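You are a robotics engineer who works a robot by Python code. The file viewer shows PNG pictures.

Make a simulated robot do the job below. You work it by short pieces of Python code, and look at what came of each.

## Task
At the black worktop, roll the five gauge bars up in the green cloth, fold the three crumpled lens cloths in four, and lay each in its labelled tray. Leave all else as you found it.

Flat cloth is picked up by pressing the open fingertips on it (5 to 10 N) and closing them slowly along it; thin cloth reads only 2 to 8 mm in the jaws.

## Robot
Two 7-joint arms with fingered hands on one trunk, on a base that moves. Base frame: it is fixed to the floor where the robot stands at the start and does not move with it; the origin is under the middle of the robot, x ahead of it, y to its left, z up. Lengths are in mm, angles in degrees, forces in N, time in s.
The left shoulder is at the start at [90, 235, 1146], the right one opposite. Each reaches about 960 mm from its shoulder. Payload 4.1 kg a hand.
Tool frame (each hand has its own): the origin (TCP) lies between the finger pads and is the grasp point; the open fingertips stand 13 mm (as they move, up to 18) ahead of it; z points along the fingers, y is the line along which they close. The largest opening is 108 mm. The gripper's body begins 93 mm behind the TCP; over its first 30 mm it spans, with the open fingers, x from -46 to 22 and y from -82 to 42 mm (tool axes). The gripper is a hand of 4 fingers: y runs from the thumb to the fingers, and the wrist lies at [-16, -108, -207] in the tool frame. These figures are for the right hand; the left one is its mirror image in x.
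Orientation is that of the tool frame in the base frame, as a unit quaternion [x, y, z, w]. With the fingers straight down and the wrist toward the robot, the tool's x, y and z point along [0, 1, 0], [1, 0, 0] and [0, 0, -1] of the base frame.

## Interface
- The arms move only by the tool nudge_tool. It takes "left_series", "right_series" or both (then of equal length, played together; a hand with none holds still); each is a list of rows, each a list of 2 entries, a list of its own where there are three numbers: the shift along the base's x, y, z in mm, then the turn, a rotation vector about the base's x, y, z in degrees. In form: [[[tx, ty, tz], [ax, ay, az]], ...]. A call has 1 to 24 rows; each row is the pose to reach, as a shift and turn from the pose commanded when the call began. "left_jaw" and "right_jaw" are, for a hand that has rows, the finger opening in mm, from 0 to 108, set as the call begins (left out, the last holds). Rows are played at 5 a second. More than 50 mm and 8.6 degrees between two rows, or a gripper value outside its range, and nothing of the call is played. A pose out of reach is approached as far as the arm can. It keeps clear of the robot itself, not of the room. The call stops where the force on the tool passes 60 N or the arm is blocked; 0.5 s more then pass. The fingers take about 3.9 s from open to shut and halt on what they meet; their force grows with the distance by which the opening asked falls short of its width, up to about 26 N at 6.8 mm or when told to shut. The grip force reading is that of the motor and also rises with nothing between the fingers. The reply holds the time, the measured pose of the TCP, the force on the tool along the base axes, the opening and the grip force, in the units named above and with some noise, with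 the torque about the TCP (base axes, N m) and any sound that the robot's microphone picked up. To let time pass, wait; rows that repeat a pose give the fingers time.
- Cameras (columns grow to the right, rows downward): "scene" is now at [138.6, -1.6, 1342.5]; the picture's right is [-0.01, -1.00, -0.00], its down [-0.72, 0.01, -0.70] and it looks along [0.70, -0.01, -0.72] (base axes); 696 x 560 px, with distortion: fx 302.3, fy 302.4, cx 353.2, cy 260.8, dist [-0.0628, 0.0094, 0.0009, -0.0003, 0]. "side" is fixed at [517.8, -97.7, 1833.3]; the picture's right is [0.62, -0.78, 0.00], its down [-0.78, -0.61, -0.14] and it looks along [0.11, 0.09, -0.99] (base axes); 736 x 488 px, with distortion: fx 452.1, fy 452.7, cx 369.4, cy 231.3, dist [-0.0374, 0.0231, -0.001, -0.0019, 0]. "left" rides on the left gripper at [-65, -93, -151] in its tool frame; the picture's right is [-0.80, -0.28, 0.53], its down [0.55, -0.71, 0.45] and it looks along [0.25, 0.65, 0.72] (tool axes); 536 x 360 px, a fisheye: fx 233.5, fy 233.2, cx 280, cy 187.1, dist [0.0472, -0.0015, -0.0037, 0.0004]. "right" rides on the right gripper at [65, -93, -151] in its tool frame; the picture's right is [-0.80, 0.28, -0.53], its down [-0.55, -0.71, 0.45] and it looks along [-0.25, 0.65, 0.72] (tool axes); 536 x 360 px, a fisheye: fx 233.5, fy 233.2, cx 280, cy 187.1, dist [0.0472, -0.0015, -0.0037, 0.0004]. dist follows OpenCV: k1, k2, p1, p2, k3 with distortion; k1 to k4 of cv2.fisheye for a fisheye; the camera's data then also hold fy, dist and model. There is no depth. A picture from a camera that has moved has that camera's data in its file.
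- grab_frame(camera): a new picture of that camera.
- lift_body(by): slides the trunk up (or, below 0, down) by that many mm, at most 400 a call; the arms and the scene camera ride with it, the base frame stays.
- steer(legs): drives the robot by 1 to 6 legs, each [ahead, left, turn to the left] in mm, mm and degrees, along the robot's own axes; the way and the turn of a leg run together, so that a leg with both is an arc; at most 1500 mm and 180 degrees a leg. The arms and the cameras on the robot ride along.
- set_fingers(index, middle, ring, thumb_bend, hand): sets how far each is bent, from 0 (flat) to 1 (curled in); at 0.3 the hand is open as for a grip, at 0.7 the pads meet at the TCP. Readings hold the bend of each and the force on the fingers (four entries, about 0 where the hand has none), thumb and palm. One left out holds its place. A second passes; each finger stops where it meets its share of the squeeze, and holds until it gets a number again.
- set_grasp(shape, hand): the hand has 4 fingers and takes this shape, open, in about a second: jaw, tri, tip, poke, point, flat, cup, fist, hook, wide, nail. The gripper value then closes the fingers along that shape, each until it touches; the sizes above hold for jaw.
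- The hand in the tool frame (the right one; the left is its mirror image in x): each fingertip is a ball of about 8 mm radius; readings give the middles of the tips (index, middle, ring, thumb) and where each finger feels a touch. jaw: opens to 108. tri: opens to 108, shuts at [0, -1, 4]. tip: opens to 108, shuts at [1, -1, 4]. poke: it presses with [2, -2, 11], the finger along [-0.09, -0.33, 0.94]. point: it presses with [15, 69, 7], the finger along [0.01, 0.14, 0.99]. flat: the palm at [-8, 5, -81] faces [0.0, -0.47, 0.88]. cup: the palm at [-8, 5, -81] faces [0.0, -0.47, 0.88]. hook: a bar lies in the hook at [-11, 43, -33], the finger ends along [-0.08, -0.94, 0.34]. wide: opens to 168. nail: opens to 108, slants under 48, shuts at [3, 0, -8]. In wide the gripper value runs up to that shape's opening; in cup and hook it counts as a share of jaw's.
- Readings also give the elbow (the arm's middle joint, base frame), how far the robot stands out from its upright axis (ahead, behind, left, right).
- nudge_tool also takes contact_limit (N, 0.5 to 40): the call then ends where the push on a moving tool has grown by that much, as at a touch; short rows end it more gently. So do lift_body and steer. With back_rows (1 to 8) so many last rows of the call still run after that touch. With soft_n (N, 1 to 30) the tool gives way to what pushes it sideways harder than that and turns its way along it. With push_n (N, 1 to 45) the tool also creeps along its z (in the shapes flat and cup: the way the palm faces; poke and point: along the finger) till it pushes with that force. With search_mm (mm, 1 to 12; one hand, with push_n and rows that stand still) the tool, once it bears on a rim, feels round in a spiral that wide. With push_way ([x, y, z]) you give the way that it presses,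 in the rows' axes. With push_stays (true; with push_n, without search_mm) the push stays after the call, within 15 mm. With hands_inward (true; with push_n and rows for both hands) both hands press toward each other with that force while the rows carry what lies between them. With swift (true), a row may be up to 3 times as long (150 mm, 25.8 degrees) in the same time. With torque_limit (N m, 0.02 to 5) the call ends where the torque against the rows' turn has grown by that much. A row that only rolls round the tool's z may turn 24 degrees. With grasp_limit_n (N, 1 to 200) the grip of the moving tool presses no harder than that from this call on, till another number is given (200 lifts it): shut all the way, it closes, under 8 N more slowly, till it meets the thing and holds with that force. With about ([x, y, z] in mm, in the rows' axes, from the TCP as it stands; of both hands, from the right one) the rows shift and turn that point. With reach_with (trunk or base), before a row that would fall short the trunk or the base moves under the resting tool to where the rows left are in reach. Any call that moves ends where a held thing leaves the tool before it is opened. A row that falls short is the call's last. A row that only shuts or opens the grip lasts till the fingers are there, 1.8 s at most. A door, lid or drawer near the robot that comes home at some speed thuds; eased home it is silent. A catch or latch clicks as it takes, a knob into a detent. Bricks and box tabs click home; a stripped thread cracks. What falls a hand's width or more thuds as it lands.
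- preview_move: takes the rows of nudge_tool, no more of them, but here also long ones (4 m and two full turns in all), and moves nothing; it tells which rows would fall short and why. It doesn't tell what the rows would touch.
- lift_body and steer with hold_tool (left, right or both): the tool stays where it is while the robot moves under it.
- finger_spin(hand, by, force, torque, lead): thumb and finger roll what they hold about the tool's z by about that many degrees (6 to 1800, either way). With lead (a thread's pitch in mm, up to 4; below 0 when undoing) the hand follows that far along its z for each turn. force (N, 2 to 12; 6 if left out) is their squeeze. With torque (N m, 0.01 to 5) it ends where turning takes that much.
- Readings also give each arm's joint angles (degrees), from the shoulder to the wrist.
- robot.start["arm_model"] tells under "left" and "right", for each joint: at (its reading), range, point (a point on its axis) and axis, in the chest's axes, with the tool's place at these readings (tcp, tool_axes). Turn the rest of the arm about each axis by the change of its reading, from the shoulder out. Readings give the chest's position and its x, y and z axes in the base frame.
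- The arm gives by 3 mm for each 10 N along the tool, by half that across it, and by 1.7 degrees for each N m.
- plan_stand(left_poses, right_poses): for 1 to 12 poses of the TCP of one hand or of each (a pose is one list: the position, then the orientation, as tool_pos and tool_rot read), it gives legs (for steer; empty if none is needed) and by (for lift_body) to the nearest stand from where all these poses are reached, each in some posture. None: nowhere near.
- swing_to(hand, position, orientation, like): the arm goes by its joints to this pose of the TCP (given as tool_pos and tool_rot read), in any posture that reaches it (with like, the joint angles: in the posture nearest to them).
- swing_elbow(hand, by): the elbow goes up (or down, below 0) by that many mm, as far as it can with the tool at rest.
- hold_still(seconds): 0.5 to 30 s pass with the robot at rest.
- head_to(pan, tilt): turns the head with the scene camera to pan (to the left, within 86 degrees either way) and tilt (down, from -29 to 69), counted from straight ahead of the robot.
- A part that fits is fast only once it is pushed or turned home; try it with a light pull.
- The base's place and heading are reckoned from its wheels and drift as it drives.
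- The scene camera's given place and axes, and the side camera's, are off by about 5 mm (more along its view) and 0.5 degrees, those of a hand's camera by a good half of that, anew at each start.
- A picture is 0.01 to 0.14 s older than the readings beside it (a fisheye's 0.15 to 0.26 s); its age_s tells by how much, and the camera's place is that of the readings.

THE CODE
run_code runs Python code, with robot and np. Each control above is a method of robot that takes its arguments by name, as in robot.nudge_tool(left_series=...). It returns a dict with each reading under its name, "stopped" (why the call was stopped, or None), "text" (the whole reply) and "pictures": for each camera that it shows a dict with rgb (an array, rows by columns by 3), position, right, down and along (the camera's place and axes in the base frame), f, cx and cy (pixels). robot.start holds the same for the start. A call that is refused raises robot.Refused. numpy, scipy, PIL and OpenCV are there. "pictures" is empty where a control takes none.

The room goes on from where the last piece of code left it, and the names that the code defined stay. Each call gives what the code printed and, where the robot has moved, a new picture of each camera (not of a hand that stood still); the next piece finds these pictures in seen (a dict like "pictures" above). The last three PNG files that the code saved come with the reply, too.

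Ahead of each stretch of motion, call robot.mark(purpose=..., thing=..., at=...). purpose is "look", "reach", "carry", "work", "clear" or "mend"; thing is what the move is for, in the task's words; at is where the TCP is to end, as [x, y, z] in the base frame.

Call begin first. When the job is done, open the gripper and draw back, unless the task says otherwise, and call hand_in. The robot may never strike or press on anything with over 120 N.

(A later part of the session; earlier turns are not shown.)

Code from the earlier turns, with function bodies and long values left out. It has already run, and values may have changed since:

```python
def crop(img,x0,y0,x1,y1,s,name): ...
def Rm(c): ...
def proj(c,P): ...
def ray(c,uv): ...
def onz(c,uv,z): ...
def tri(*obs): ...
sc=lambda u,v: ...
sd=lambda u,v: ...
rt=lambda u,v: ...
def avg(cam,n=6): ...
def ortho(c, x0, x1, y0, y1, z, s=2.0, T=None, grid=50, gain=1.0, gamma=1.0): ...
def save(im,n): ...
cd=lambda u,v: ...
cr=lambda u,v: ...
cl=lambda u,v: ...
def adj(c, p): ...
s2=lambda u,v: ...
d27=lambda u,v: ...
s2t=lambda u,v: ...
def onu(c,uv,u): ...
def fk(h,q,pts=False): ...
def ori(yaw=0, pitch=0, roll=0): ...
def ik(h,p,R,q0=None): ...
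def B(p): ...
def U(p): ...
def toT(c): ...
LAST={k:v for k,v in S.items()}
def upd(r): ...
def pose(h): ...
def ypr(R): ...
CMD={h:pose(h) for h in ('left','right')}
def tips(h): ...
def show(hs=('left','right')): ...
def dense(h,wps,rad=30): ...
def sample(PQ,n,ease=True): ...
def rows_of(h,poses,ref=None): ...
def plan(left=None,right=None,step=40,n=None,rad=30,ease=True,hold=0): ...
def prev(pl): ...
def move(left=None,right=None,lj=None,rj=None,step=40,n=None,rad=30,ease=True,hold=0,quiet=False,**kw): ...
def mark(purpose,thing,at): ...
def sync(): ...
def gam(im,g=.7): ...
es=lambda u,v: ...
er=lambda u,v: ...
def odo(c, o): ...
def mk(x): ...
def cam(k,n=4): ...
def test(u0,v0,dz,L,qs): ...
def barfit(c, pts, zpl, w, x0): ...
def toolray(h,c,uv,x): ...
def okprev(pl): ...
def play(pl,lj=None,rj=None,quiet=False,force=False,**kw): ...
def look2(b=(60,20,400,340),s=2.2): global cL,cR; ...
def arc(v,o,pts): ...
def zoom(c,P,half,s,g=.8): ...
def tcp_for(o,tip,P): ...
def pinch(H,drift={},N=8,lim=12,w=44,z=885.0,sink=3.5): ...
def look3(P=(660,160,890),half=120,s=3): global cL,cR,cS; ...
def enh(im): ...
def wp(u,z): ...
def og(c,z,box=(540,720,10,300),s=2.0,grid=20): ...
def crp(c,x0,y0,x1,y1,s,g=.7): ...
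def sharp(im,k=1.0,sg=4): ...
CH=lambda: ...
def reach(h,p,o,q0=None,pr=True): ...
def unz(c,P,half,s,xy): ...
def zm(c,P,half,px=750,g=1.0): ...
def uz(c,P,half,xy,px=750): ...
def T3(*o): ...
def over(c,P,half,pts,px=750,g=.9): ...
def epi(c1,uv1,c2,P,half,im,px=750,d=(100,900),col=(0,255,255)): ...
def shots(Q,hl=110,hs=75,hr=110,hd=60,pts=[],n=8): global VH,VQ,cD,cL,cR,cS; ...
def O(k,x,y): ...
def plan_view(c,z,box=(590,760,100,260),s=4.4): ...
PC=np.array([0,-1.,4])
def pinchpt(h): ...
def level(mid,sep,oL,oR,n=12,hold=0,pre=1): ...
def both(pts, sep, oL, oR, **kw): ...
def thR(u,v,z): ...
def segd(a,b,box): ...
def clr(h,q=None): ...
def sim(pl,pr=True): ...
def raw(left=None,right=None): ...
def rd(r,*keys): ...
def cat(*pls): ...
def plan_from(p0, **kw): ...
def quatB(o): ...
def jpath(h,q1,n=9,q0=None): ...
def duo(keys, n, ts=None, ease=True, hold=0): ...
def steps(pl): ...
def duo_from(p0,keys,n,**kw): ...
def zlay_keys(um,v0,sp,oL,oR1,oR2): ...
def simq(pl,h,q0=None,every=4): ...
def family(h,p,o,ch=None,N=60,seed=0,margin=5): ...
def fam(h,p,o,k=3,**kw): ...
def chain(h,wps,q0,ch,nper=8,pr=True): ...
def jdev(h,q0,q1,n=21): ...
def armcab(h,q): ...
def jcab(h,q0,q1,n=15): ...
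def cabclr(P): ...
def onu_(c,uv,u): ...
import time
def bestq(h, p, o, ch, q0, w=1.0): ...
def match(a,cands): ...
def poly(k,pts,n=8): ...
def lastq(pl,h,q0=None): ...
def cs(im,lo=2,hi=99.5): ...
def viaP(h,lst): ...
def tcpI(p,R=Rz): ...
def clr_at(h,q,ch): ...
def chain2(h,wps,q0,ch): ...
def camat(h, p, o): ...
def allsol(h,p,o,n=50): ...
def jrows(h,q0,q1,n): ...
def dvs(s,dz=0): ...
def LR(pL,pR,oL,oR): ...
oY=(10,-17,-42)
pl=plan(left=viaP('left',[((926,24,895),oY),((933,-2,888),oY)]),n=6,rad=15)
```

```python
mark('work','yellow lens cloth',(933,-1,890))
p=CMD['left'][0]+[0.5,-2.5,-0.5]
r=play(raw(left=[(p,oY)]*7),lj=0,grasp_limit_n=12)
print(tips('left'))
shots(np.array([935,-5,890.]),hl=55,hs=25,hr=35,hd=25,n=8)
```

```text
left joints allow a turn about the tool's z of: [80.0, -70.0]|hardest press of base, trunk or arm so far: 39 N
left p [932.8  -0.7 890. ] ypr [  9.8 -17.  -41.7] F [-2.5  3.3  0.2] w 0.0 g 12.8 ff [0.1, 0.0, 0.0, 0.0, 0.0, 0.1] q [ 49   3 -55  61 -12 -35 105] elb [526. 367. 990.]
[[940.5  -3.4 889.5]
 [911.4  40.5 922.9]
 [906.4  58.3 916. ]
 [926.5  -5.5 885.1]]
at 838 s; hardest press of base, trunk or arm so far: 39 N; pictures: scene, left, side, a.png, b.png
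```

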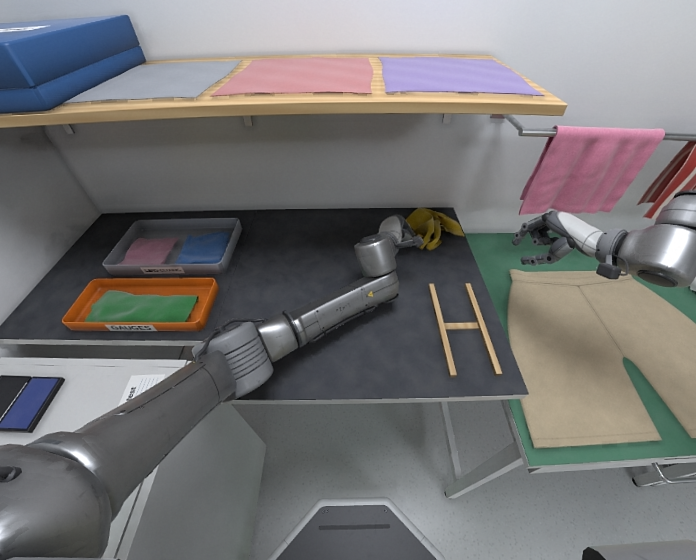

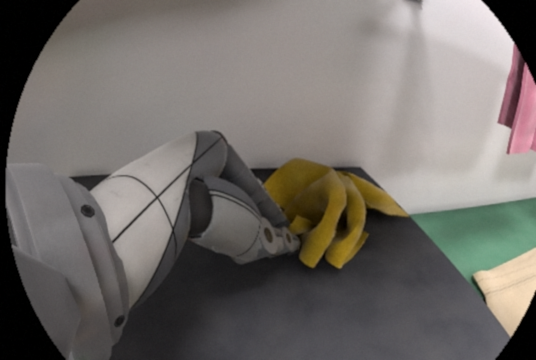

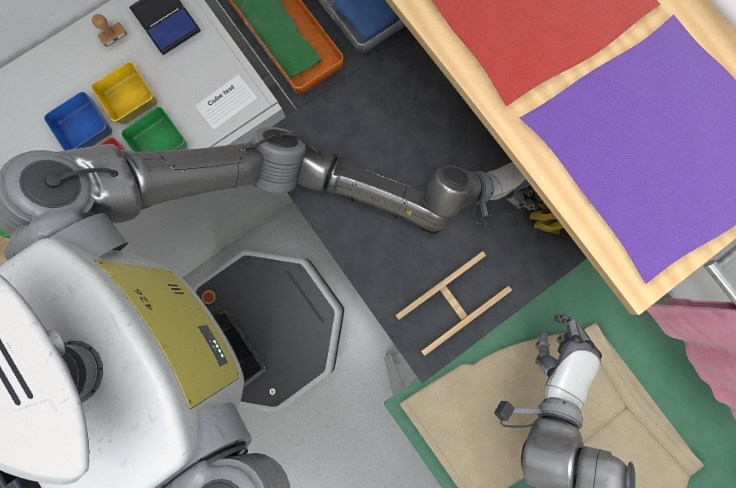

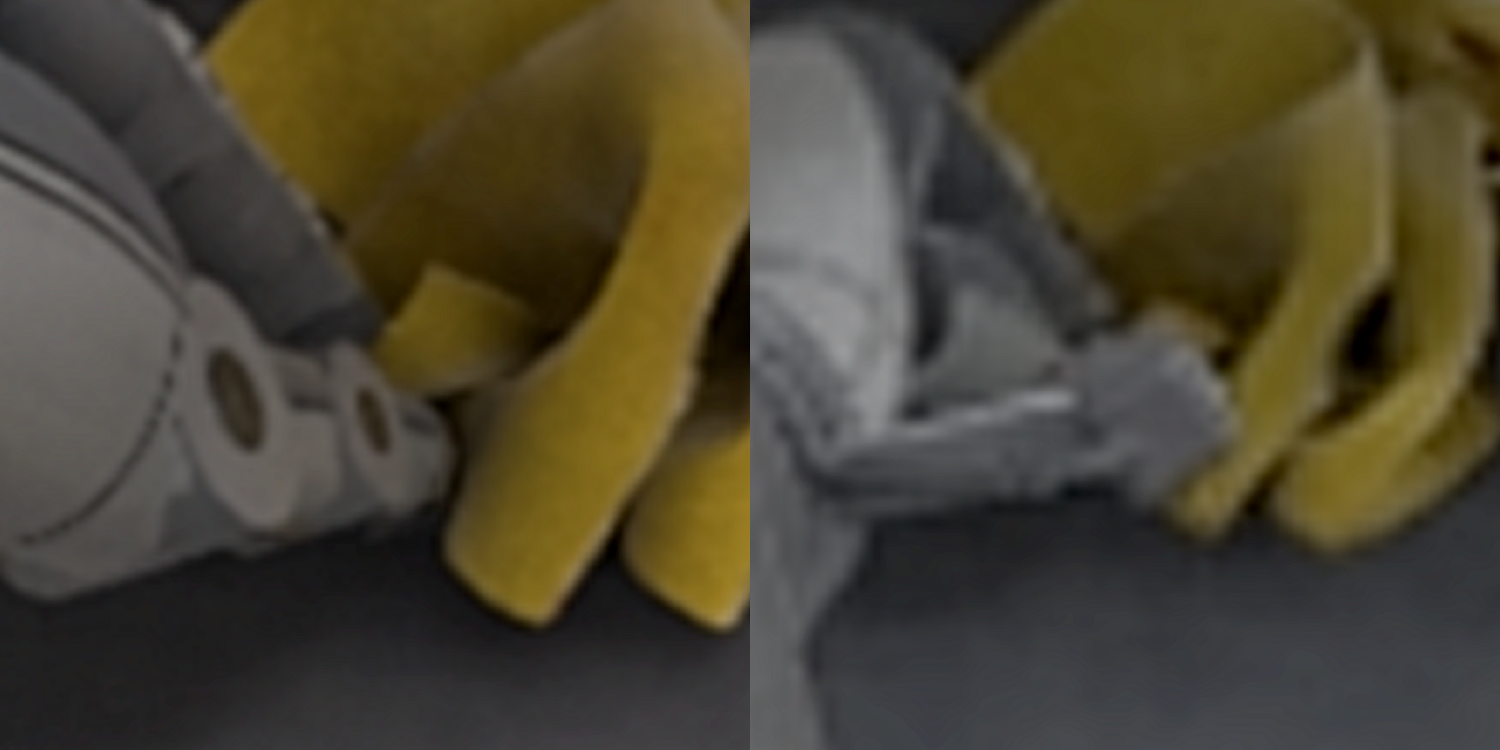

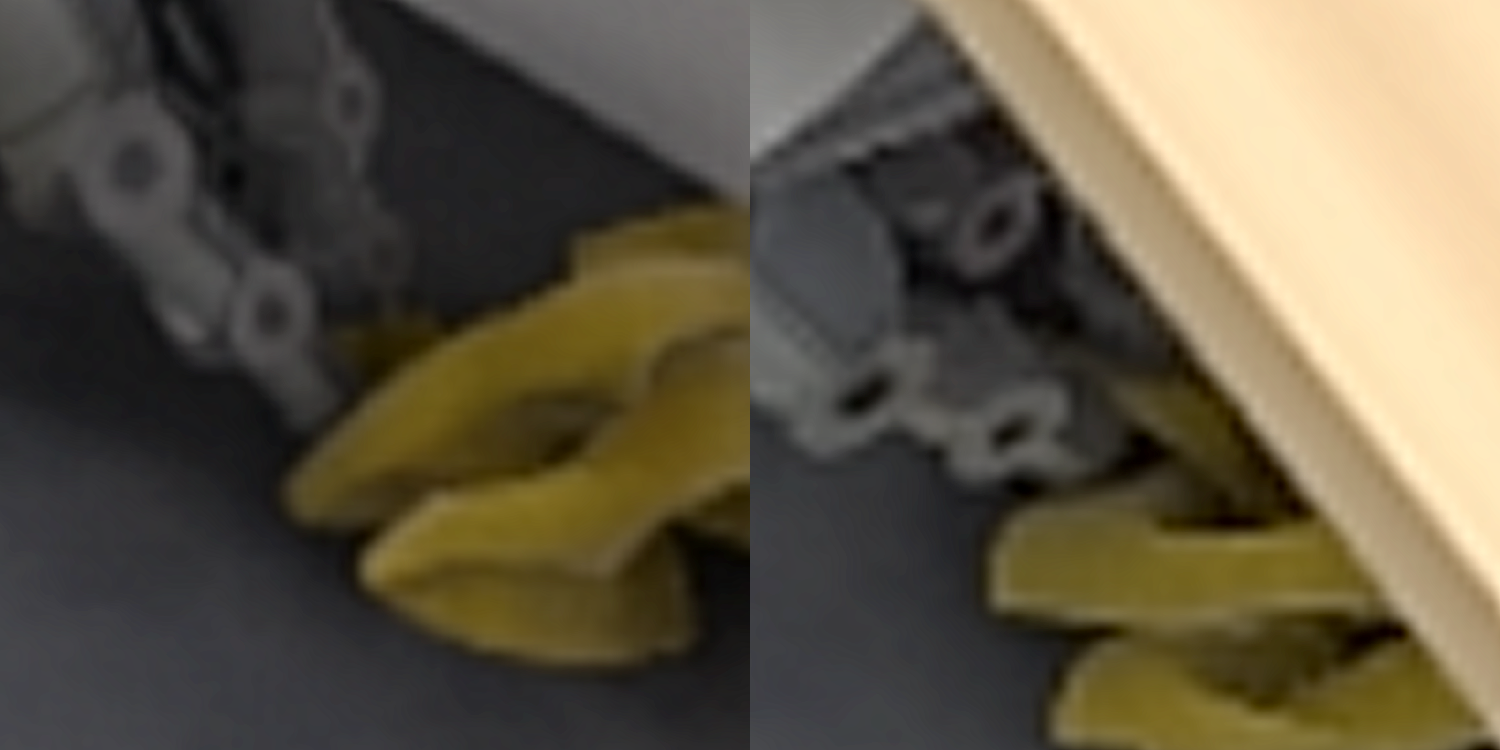

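```python
mark('carry','yellow lens cloth',(602,240,1218))
pl=plan(left=[((928,40,925),(5,-15,-38)),((905,140,980),(-4,-18,-30)),((870,245,1015),(-12,-22,-25))],n=12)
sim(pl); print(lastq(pl,'left'))
r=play(pl)
time.sleep(1)
shots(np.array([900,130,930.]),hl=140,hs=80,hr=90,hd=80,n=4)
```

```text
left min shelf clearance of arm axis 145 ik err 0 end q [ 52  51 -62 109  23 -38  81] elbow [ 516.  646. 1116.] lowest elbow 992
(array([ 52.,  51., -62., 109.,  23., -38.,  81.]), 166, 0, array([ 516.,  646., 1116.]))
left joints allow a turn about the tool's z of: [300.0, -120.0]|hardest press of base, trunk or arm so far: 39 N
left p [ 870.2  246.3 1014.9] ypr [-12.  -21.8 -25.1] F [-0.2  1.2 -0.4] w 0.0 g 12.1 ff [0.0, 0.0, 0.0, 0.0, 0.1, 0.1] q [ 52  50 -60 109  24 -39  79] elb [ 513.  648. 1111.]
at 841 s; hardest press of base, trunk or arm so far: 39 N; pictures: scene, left, side, a.png, b.png
```

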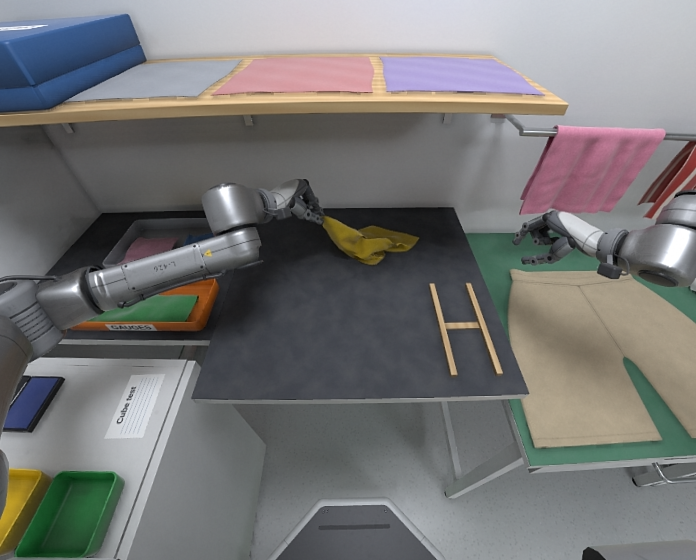

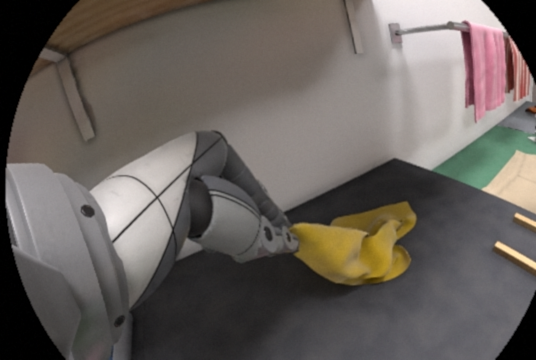

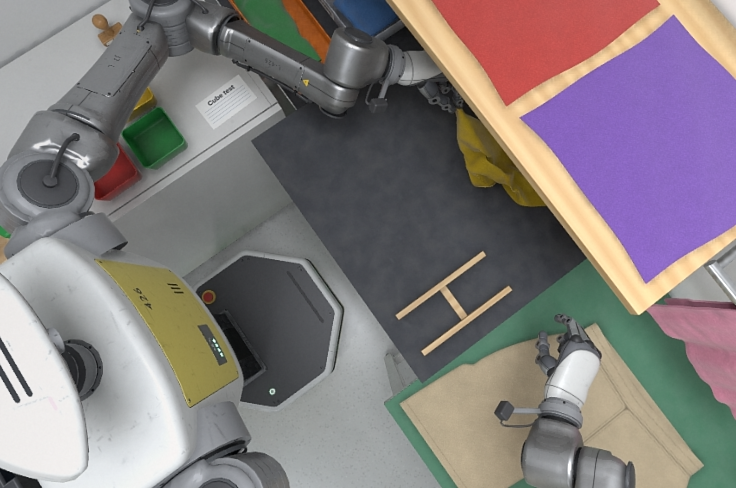

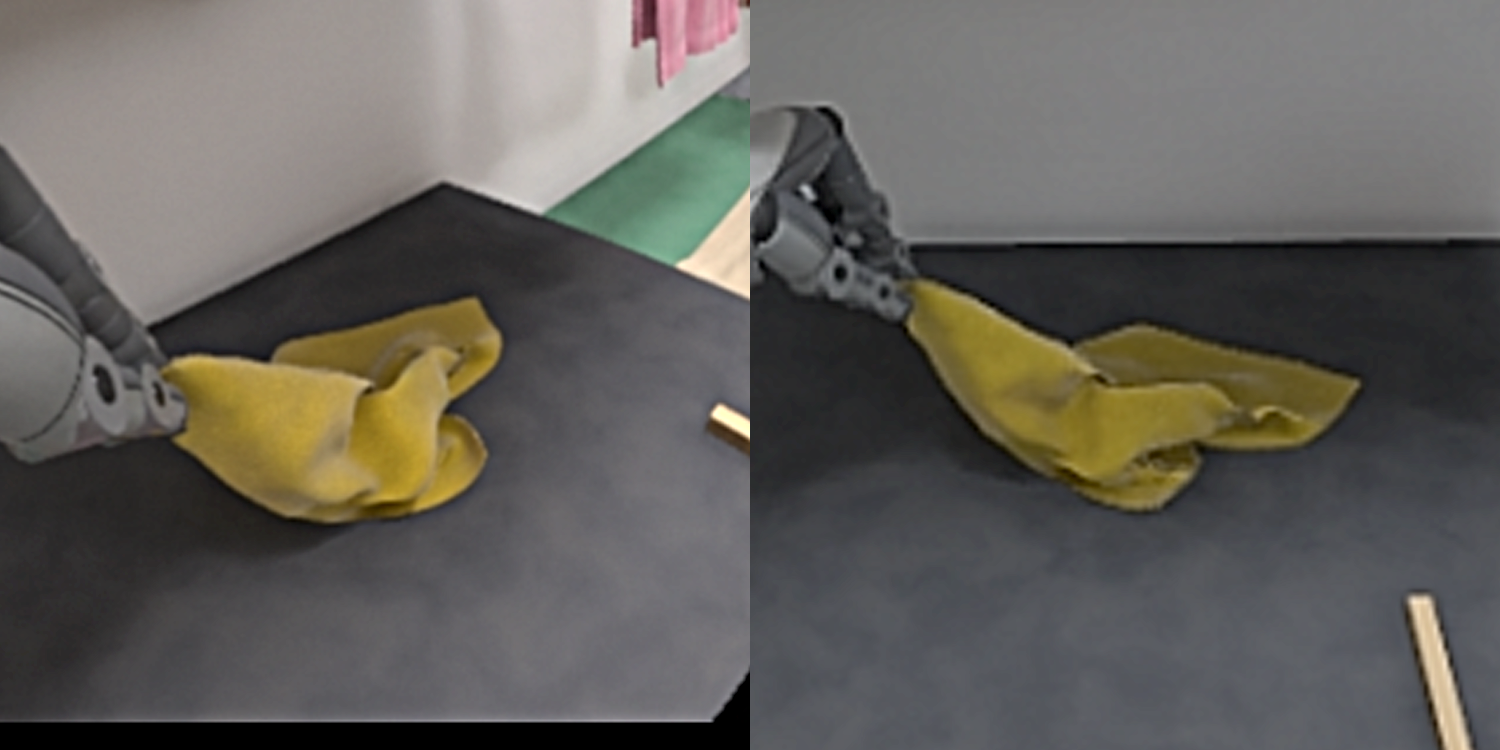

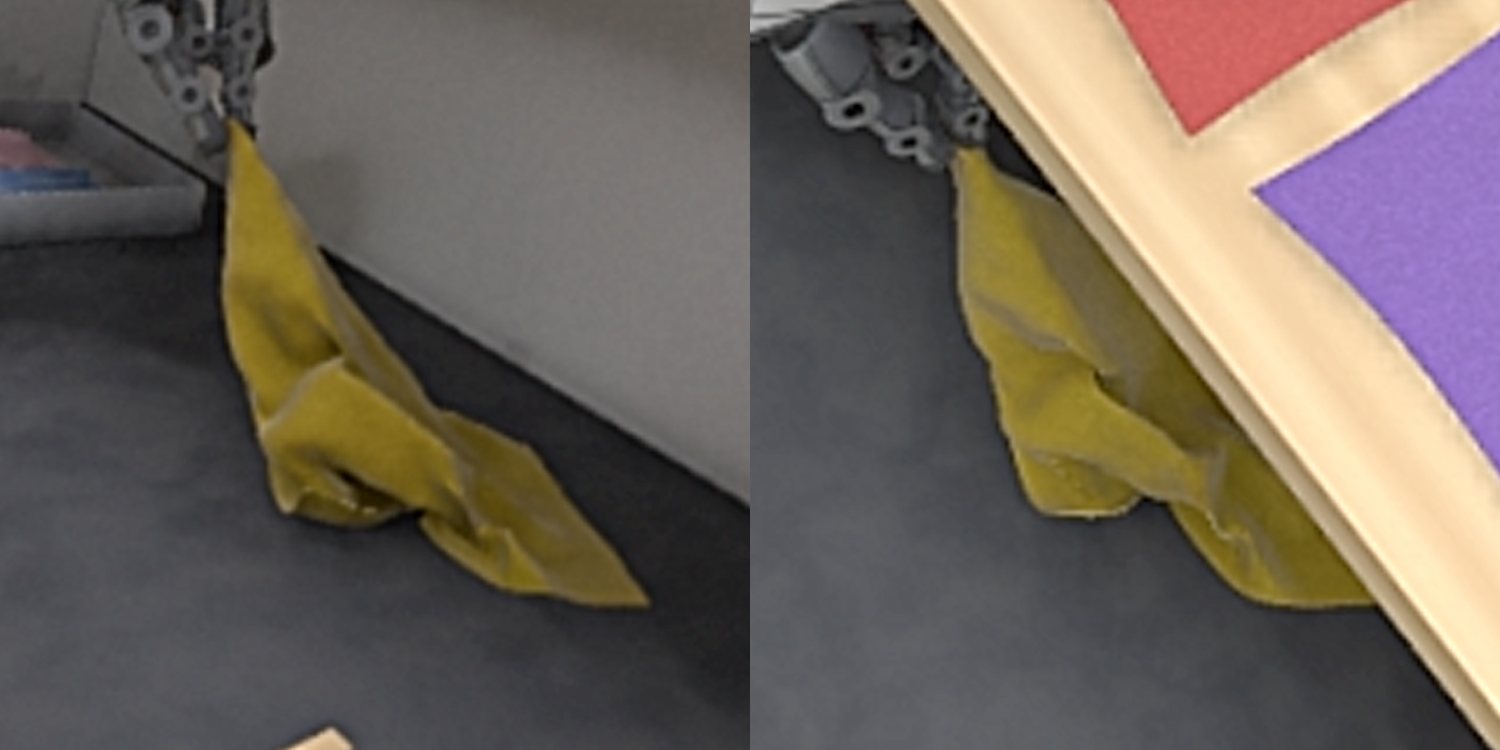

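```python
r=robot.steer(legs=[[-210,-5,0]]); upd(r); sync(); print(r['stopped'],CH().round())
pl=plan(left=[((635,240,1120),(-40,-20,-18)),((602,240,1222),(-94,-17,-4))],right=[((600,-60,1050),(16,-16,35)),((630,20,1060),(16,-10,48))],n=16)
sim(pl); print(lastq(pl,'left'),okprev(pl)); steps(pl)
```

```text
None [ -50.  165. 1233.]
left min shelf clearance of arm axis 141 ik err 0 end q [ 83  50 -47  81 129 -77 -41] elbow [ 372.  584. 1287.] lowest elbow 1119
right min shelf clearance of arm axis 237 ik err 0 end q [ 108   57 -133   85 -128  -30  -68] elbow [ 334. -264. 1401.] lowest elbow 1352
(array([ 83.,  50., -47.,  81., 129., -77., -41.]), 209, 0, array([ 372.,  584., 1287.])) True
left max step 23 deg 5.5
right max step 17 deg 2.8
at 844 s; hardest press of base, trunk or arm so far: 39 N; pictures: scene, right, left, side
```

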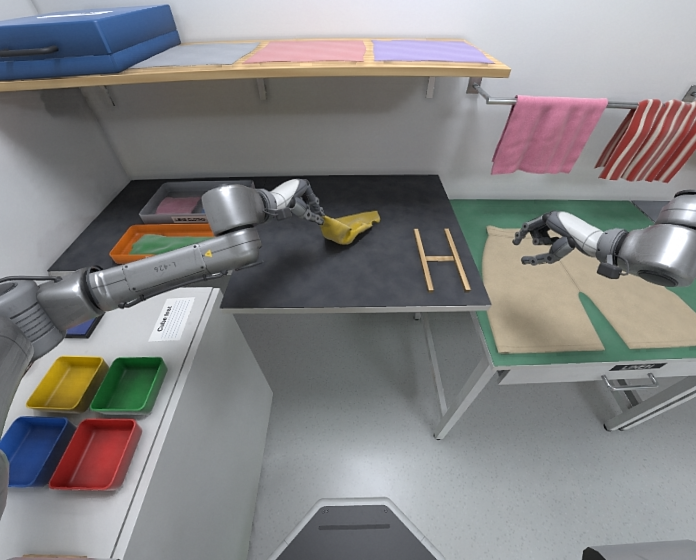

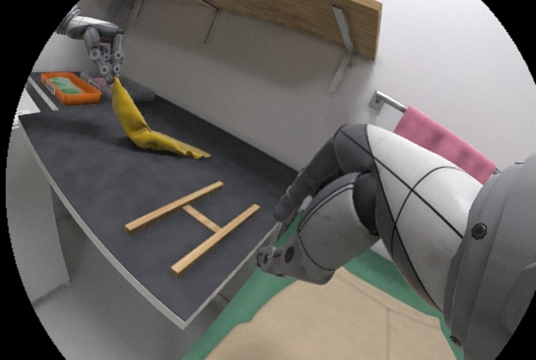

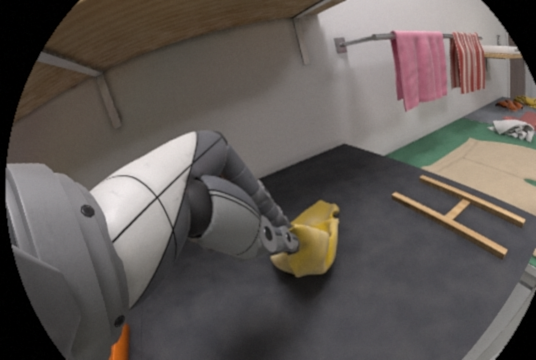

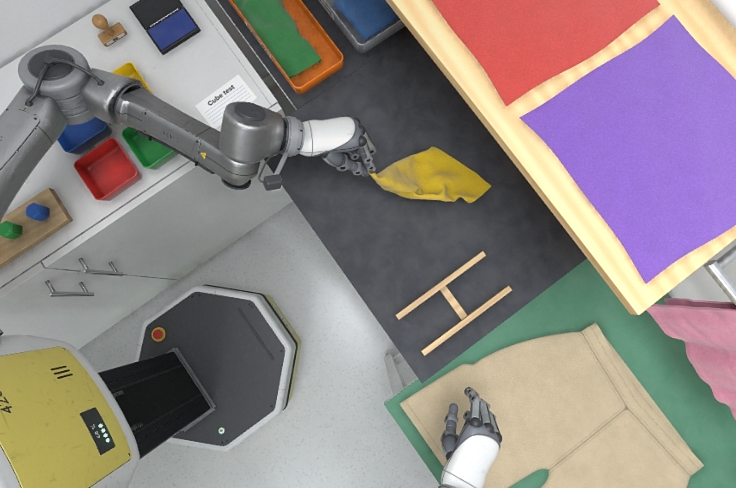

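```python
for wps in ([((640,245,1100),(-22,-16,-42)),((618,243,1185),(-55,-15,-32)),((602,240,1222),(-94,-17,-6))],
            [((640,245,1100),(-25,-10,-48)),((618,243,1185),(-60,-12,-36)),((602,240,1222),(-94,-15,-6))]):
    pl=plan(left=wps,right=[((600,-60,1050),(16,-16,35)),((630,20,1060),(16,-10,48))],n=20)
    sim(pl); print(lastq(pl,'left'),okprev(pl)); steps(pl)
    q=np.array(LAST['left_joint angles'],float)
    for p_,R_ in pl['left'][::2]: q,e=reach('left',p_,R_,q0=q,pr=False); print(q.round().astype(int),end='')
    print()
    pl2=cat({'left':pl['left']},plan_from({'left':pl['left']},left=[((520,240,1125),(-88,-12,2)),((480,155,1120),(-98,-4,44))],n=12)); print('on to spread',okprev(pl2))
```

```text
left min shelf clearance of arm axis 128 ik err 0 end q [ 80  46 -40  79 125 -82 -38] elbow [ 380.  572. 1265.] lowest elbow 1116
right min shelf clearance of arm axis 237 ik err 0 end q [ 108   57 -133   85 -128  -30  -68] elbow [ 334. -264. 1401.] lowest elbow 1351
(array([ 80.,  46., -40.,  79., 125., -82., -38.]), 206, 0, array([ 380.,  572., 1265.])) True
left max step 20 deg 5.3
right max step 13 deg 2.2
[ 52  51 -61 109  26 -37  78][ 58  57 -64 109  43 -28  73][ 65  61 -64 108  76 -23  52][ 64  59 -52 103 101 -35  25][ 67  55 -46  96 112 -49  10][ 70  52 -43  89 118 -61   0][ 73  50 -41  85 121 -68 -10][ 74  48 -39  83 122 -74 -19][ 76  46 -38  81 122 -79 -28][ 78  45 -37  80 122 -83 -35]
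on to spread True
left min shelf clearance of arm axis 108 ik err 0 end q [ 79  45 -38  79 122 -84 -36] elbow [ 383.  565. 1261.] lowest elbow 1117
right min shelf clearance of arm axis 237 ik err 0 end q [ 108   57 -133   85 -128  -30  -68] elbow [ 334. -264. 1401.] lowest elbow 1351
(array([ 79.,  45., -38.,  79., 122., -84., -36.]), 207, 0, array([ 383.,  565., 1261.])) True
left max step 16 deg 5.9
right max step 13 deg 2.2
[ 52  51 -61 109  26 -37  78][ 59  57 -65 108  46 -28  72][ 62  58 -59 105  83 -29  46][ 61  55 -47  98 105 -42  25][ 64  51 -42  91 114 -55  11][ 69  48 -39  83 119 -67   0][ 73  45 -38  78 121 -77  -9][ 75  44 -37  78 121 -80 -18][ 76  44 -36  78 120 -83 -26][ 78  43 -35  79 119 -86 -34]
on to spread True
at 844 s; hardest press of base, trunk or arm so far: 39 N; pictures: scene, side
```

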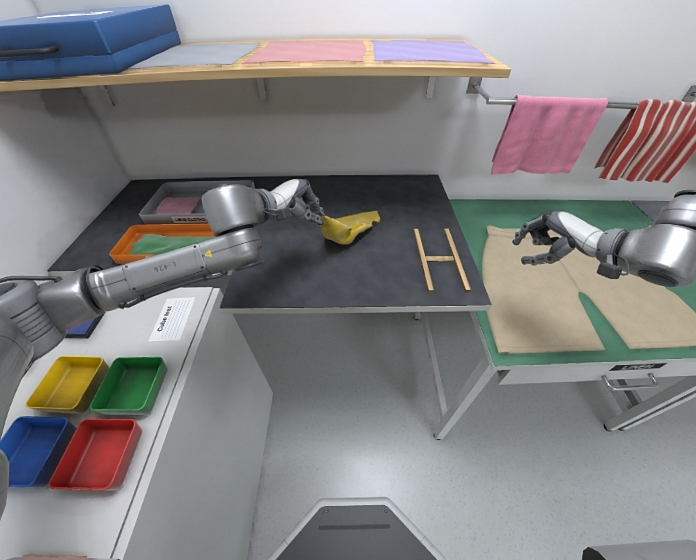

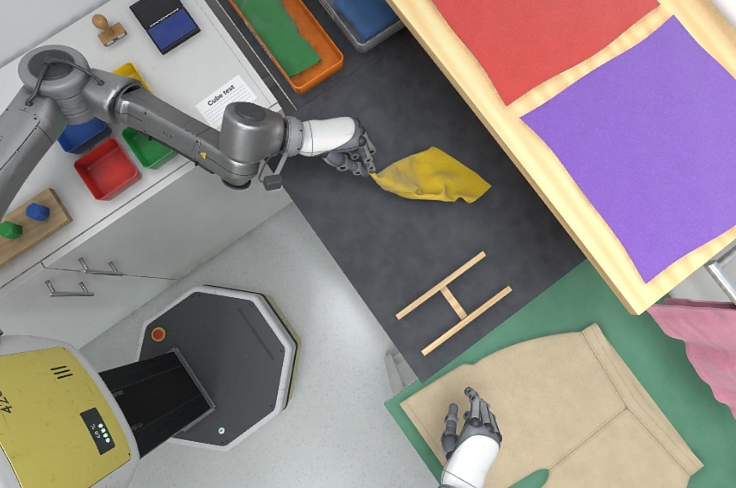

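```python
wps=[((635,240,1120),(-40,-20,-18)),((602,240,1222),(-94,-17,-4))]
q=np.array(LAST['left_joint angles'],float)
seq=wps+[((520,240,1125),(-88,-12,2)),((482,155,1120),(-98,-4,38)),((490,190,1100),(-96,-6,36)),((490,340,960),(-96,-6,36)),((487,260,955),(-96,4,36)),((485,200,890),(-96,15,36))]
q=chain('left',seq,q,CH(),nper=12)
pl=plan(left=seq,n=24,rad=5,ease=False); print(okprev(pl))
```

```text
(635, 240, 1120) (-40, -20, -18) err 0 [ 81.  64. -77. 110.  82. -24.  33.] elb [ 320.  656. 1289.] wr [ 558.  408. 1263.]
    (602, 240, 1222) (-94, -17, -4) err 0 [ 84.  50. -49.  81. 130. -76. -41.] elb [ 370.  585. 1293.] wr [ 644.  401. 1387.]
    (520, 240, 1125) (-88, -12, 2) err 0 [ 75.  63. -57. 116. 113. -52. -24.] elb [ 317.  661. 1271.] wr [ 524.  389. 1305.]
    (482, 155, 1120) (-98, -4, 38) err 0 [ 72.  54. -64. 138.  51. -52.   0.] elb [ 346.  625. 1227.] wr [ 385.  290. 1285.]
    (490, 190, 1100) (-96, -6, 36) err 0 [ 67.  60. -64. 139.  52. -47.  -2.] elb [ 319.  658. 1218.] wr [ 395.  327. 1265.]
    (490, 340, 960) (-96, -6, 36) err 0 [ 47.  77. -70. 134.  49. -22. -23.] elb [ 198.  746. 1201.] wr [ 395.  477. 1125.]
    (487, 260, 955) (-96, 4, 36) err 0 [ 52.  61. -71. 136.  38. -46. -12.] elb [ 271.  687. 1147.] wr [ 389.  367. 1139.]
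    (485, 200, 890) (-96, 15, 36) err 0 [ 54.  45. -79. 128.  28. -61. -10.] elb [ 322.  605. 1091.] wr [ 383.  270. 1089.]
True
at 844 s; hardest press of base, trunk or arm so far: 39 N; pictures: scene, side
```

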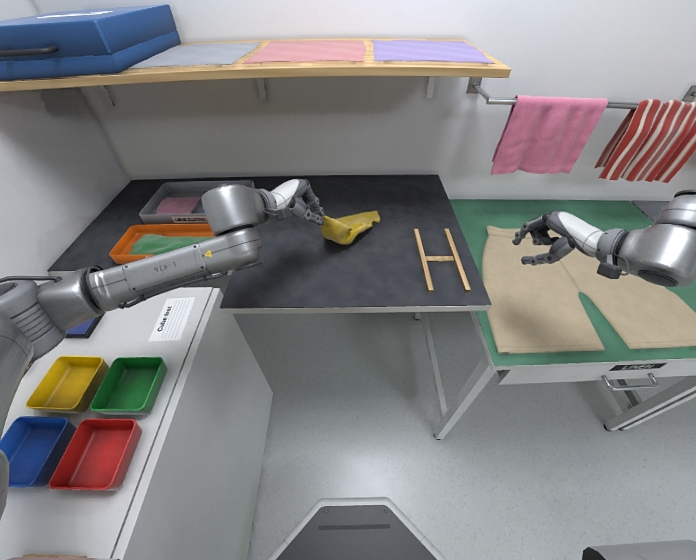

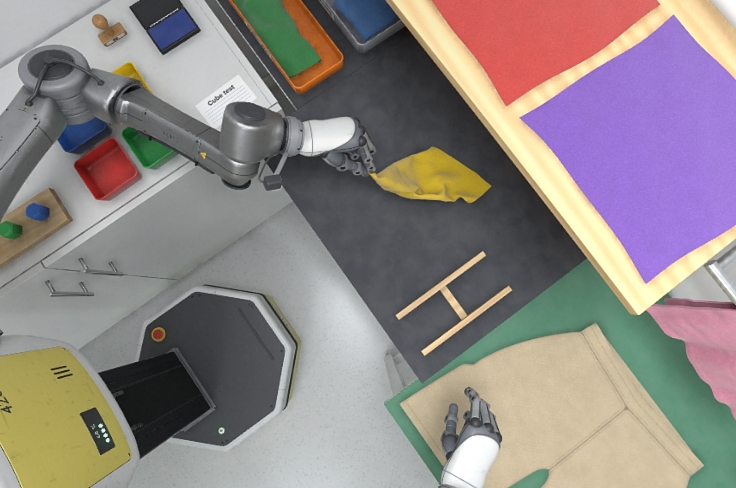

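```python
pl=plan(left=[((632,240,1120),(-40,-20,-18)),((598,240,1222),(-94,-15,-4))],right=[((600,-60,1050),(16,-16,35)),((630,10,1060),(16,-10,48))],n=16)
sim(pl)
r=play(pl,rj=32)
time.sleep(3)
shots(np.array([605,225,1060.]),hl=150,hs=100,hr=130,hd=90,n=8)
```

```text
left min shelf clearance of arm axis 146 ik err 0 end q [ 84  50 -49  82 128 -77 -40] elbow [ 371.  584. 1293.] lowest elbow 1119
right min shelf clearance of arm axis 237 ik err 0 end q [ 108   58 -134   85 -129  -31  -68] elbow [ 331. -267. 1401.] lowest elbow 1352
left joints allow a turn about the tool's z of: [50.0, -220.0]|right joints allow a turn about the tool's z of: [30.0, -110.0]|hardest press of base, trunk or arm so far: 39 N
left p [ 597.6  240.  1222.1] ypr [-93.9 -15.   -4. ] F [-0.2  1.5  1.4] w 0.0 g 11.4 ff [0.0, 0.0, 0.0, 0.1, 0.0, 0.1] q [ 87  52 -54  83 133 -74 -41] elb [ 363.  590. 1314.]
right p [ 629.2   10.1 1061. ] ypr [16.  -9.8 48. ] F [-0.4  3.2 -1.1] w 30.9 g 0.0 ff [0.0, 0.1, 0.0, 0.1, 0.0, 0.0] q [ 108   61 -132   87 -132  -29  -66] elb [ 324. -277. 1402.]
at 851 s; hardest press of base, trunk or arm so far: 39 N; pictures: scene, right, left, side, a.png, b.png
```

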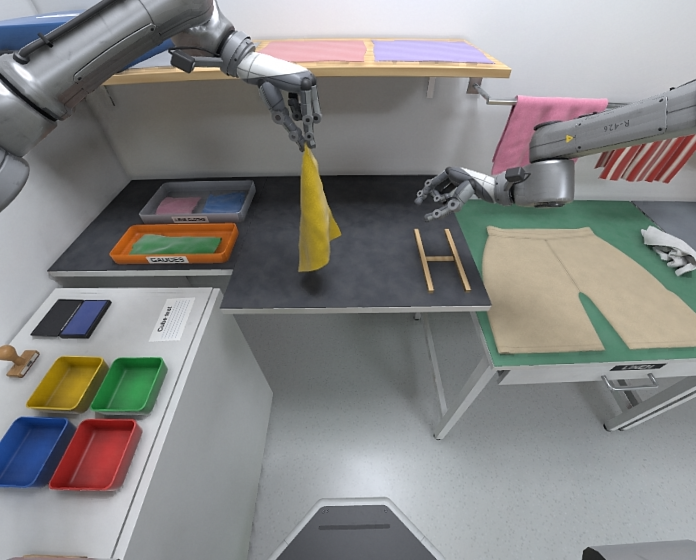

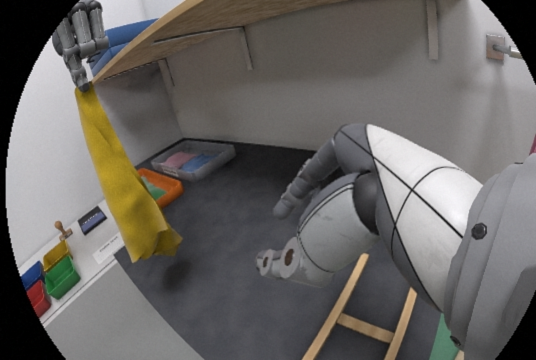

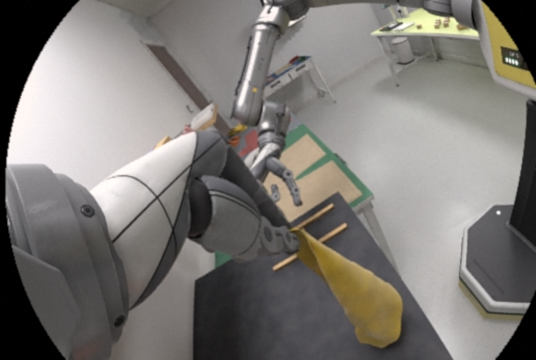

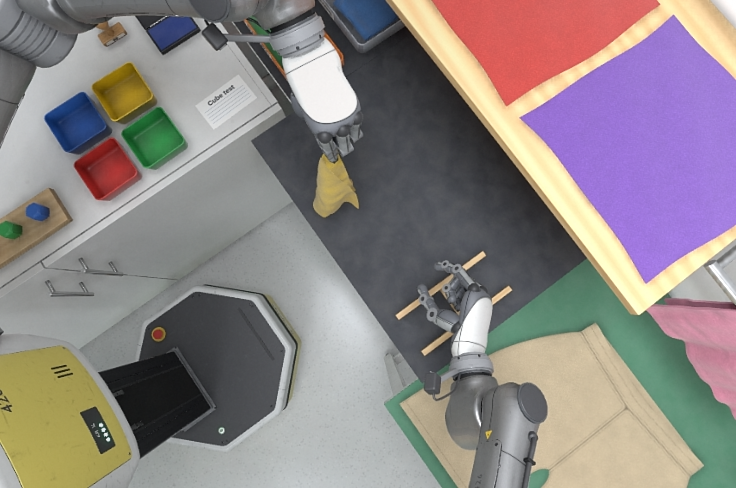

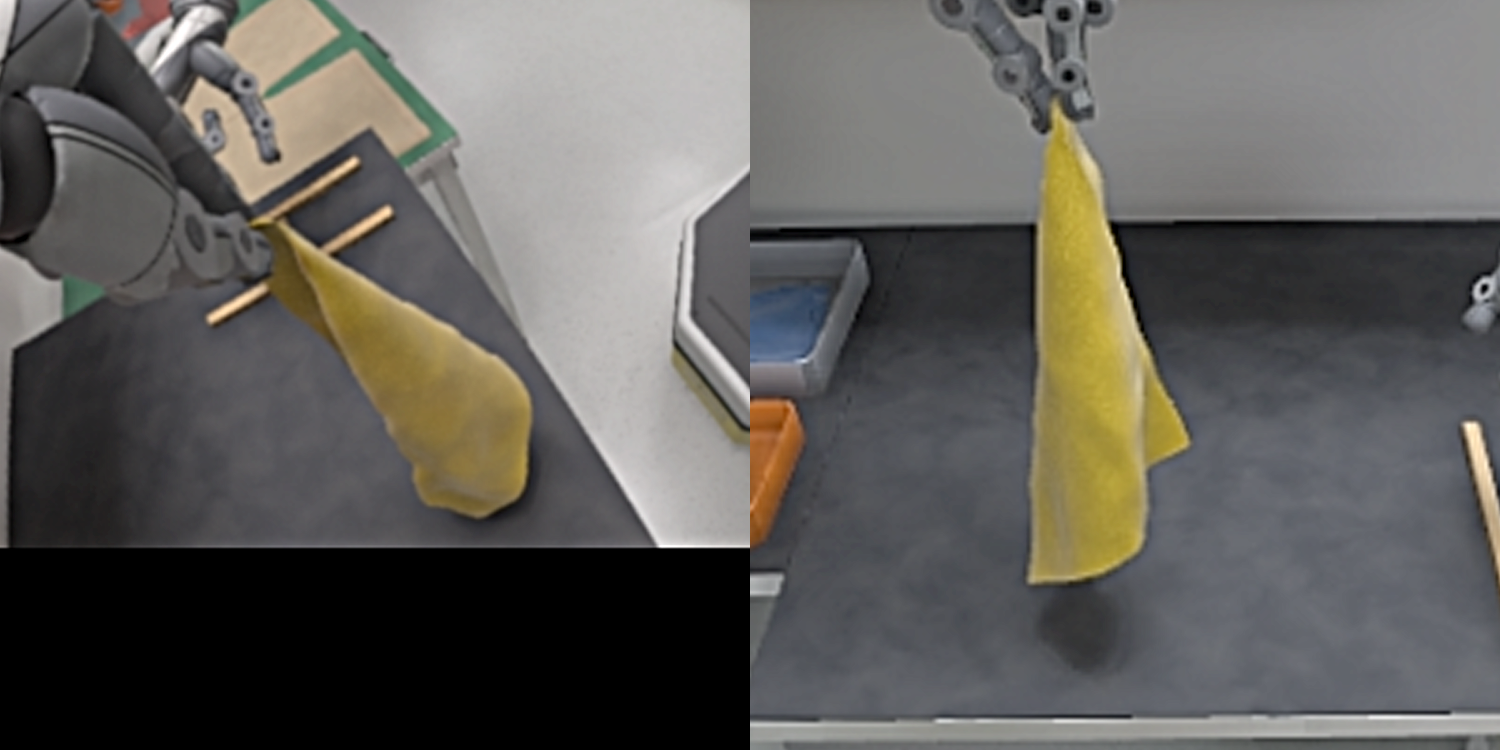

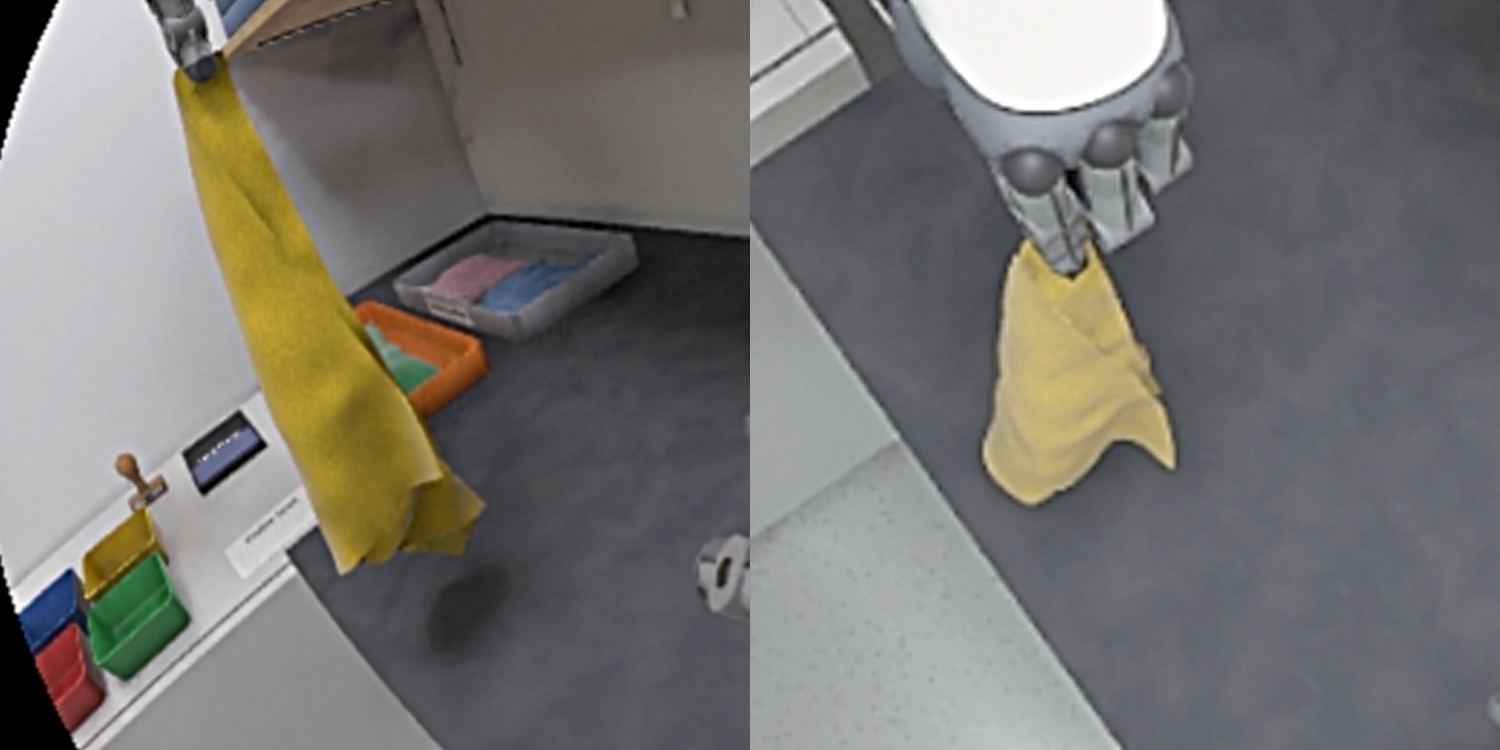

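```python
import inspect
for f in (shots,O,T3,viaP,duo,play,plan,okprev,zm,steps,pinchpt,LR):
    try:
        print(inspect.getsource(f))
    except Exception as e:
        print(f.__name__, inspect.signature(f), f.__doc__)
show(LAST) if True else None
```

```text
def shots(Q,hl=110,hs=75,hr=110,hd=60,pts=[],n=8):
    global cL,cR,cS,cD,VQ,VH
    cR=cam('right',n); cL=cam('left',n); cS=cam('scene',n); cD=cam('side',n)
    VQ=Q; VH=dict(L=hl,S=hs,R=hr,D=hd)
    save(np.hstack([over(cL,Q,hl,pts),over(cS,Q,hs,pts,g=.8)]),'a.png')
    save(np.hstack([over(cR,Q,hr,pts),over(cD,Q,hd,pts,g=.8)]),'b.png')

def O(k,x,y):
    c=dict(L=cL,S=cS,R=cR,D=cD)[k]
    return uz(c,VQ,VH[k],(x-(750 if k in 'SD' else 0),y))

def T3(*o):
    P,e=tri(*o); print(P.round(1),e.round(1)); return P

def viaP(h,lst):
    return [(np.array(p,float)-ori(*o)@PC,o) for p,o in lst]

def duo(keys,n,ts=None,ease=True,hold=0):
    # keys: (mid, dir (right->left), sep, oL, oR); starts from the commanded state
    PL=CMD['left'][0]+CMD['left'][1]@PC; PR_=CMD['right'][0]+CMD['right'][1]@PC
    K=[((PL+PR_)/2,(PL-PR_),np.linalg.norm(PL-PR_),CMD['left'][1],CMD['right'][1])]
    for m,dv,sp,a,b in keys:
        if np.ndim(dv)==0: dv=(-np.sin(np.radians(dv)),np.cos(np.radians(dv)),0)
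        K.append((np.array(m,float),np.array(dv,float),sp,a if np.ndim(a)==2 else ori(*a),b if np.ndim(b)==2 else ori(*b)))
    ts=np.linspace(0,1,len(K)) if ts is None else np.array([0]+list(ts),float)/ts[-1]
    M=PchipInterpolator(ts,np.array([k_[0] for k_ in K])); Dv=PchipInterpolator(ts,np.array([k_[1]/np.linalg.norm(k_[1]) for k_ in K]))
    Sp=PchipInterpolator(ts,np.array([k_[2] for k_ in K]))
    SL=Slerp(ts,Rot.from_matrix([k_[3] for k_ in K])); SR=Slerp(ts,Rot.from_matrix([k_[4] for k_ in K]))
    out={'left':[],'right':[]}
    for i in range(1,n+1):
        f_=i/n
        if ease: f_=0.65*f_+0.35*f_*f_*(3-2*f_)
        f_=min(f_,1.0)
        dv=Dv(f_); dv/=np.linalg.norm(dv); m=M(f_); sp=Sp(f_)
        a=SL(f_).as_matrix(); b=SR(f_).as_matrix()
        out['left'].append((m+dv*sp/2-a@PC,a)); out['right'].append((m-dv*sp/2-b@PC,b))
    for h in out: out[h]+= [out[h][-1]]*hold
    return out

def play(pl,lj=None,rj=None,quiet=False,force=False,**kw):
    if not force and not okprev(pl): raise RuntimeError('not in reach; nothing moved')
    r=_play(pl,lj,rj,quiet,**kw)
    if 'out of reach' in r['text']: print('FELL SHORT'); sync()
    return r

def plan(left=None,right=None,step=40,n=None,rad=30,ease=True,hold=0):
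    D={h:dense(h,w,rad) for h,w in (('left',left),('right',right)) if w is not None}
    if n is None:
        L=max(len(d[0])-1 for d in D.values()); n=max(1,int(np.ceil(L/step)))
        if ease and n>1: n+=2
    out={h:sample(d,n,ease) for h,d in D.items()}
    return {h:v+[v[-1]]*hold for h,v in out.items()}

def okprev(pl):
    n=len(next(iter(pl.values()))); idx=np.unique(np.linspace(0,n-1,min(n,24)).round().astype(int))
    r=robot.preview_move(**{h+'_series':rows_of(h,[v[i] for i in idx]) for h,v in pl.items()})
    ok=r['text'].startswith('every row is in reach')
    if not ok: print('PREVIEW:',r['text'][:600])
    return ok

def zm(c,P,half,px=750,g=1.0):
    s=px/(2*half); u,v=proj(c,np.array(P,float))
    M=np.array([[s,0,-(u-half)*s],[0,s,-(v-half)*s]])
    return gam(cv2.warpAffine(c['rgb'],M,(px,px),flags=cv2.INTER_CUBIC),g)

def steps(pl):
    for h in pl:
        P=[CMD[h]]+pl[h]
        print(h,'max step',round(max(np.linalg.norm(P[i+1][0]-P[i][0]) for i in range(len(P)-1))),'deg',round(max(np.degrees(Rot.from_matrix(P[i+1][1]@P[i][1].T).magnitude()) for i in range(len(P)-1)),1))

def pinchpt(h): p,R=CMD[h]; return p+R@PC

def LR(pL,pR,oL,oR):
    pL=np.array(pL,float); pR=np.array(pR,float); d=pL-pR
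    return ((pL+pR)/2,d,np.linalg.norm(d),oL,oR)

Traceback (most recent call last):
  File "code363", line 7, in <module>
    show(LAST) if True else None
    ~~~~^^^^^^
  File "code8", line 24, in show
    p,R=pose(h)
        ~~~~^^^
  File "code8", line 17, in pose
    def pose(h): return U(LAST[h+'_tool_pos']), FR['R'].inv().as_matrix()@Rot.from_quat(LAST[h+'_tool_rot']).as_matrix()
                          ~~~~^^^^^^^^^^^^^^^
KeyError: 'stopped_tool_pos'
at 851 s; hardest press of base, trunk or arm so far: 39 N; pictures: none, as the robot has not moved
```

```python
print(PC)
shots((600,215,1080),hl=170,hs=90,hr=170,hd=75)
```

```text
[ 0. -1.  4.]
at 851 s; hardest press of base, trunk or arm so far: 39 N; pictures: a.png, b.png
```

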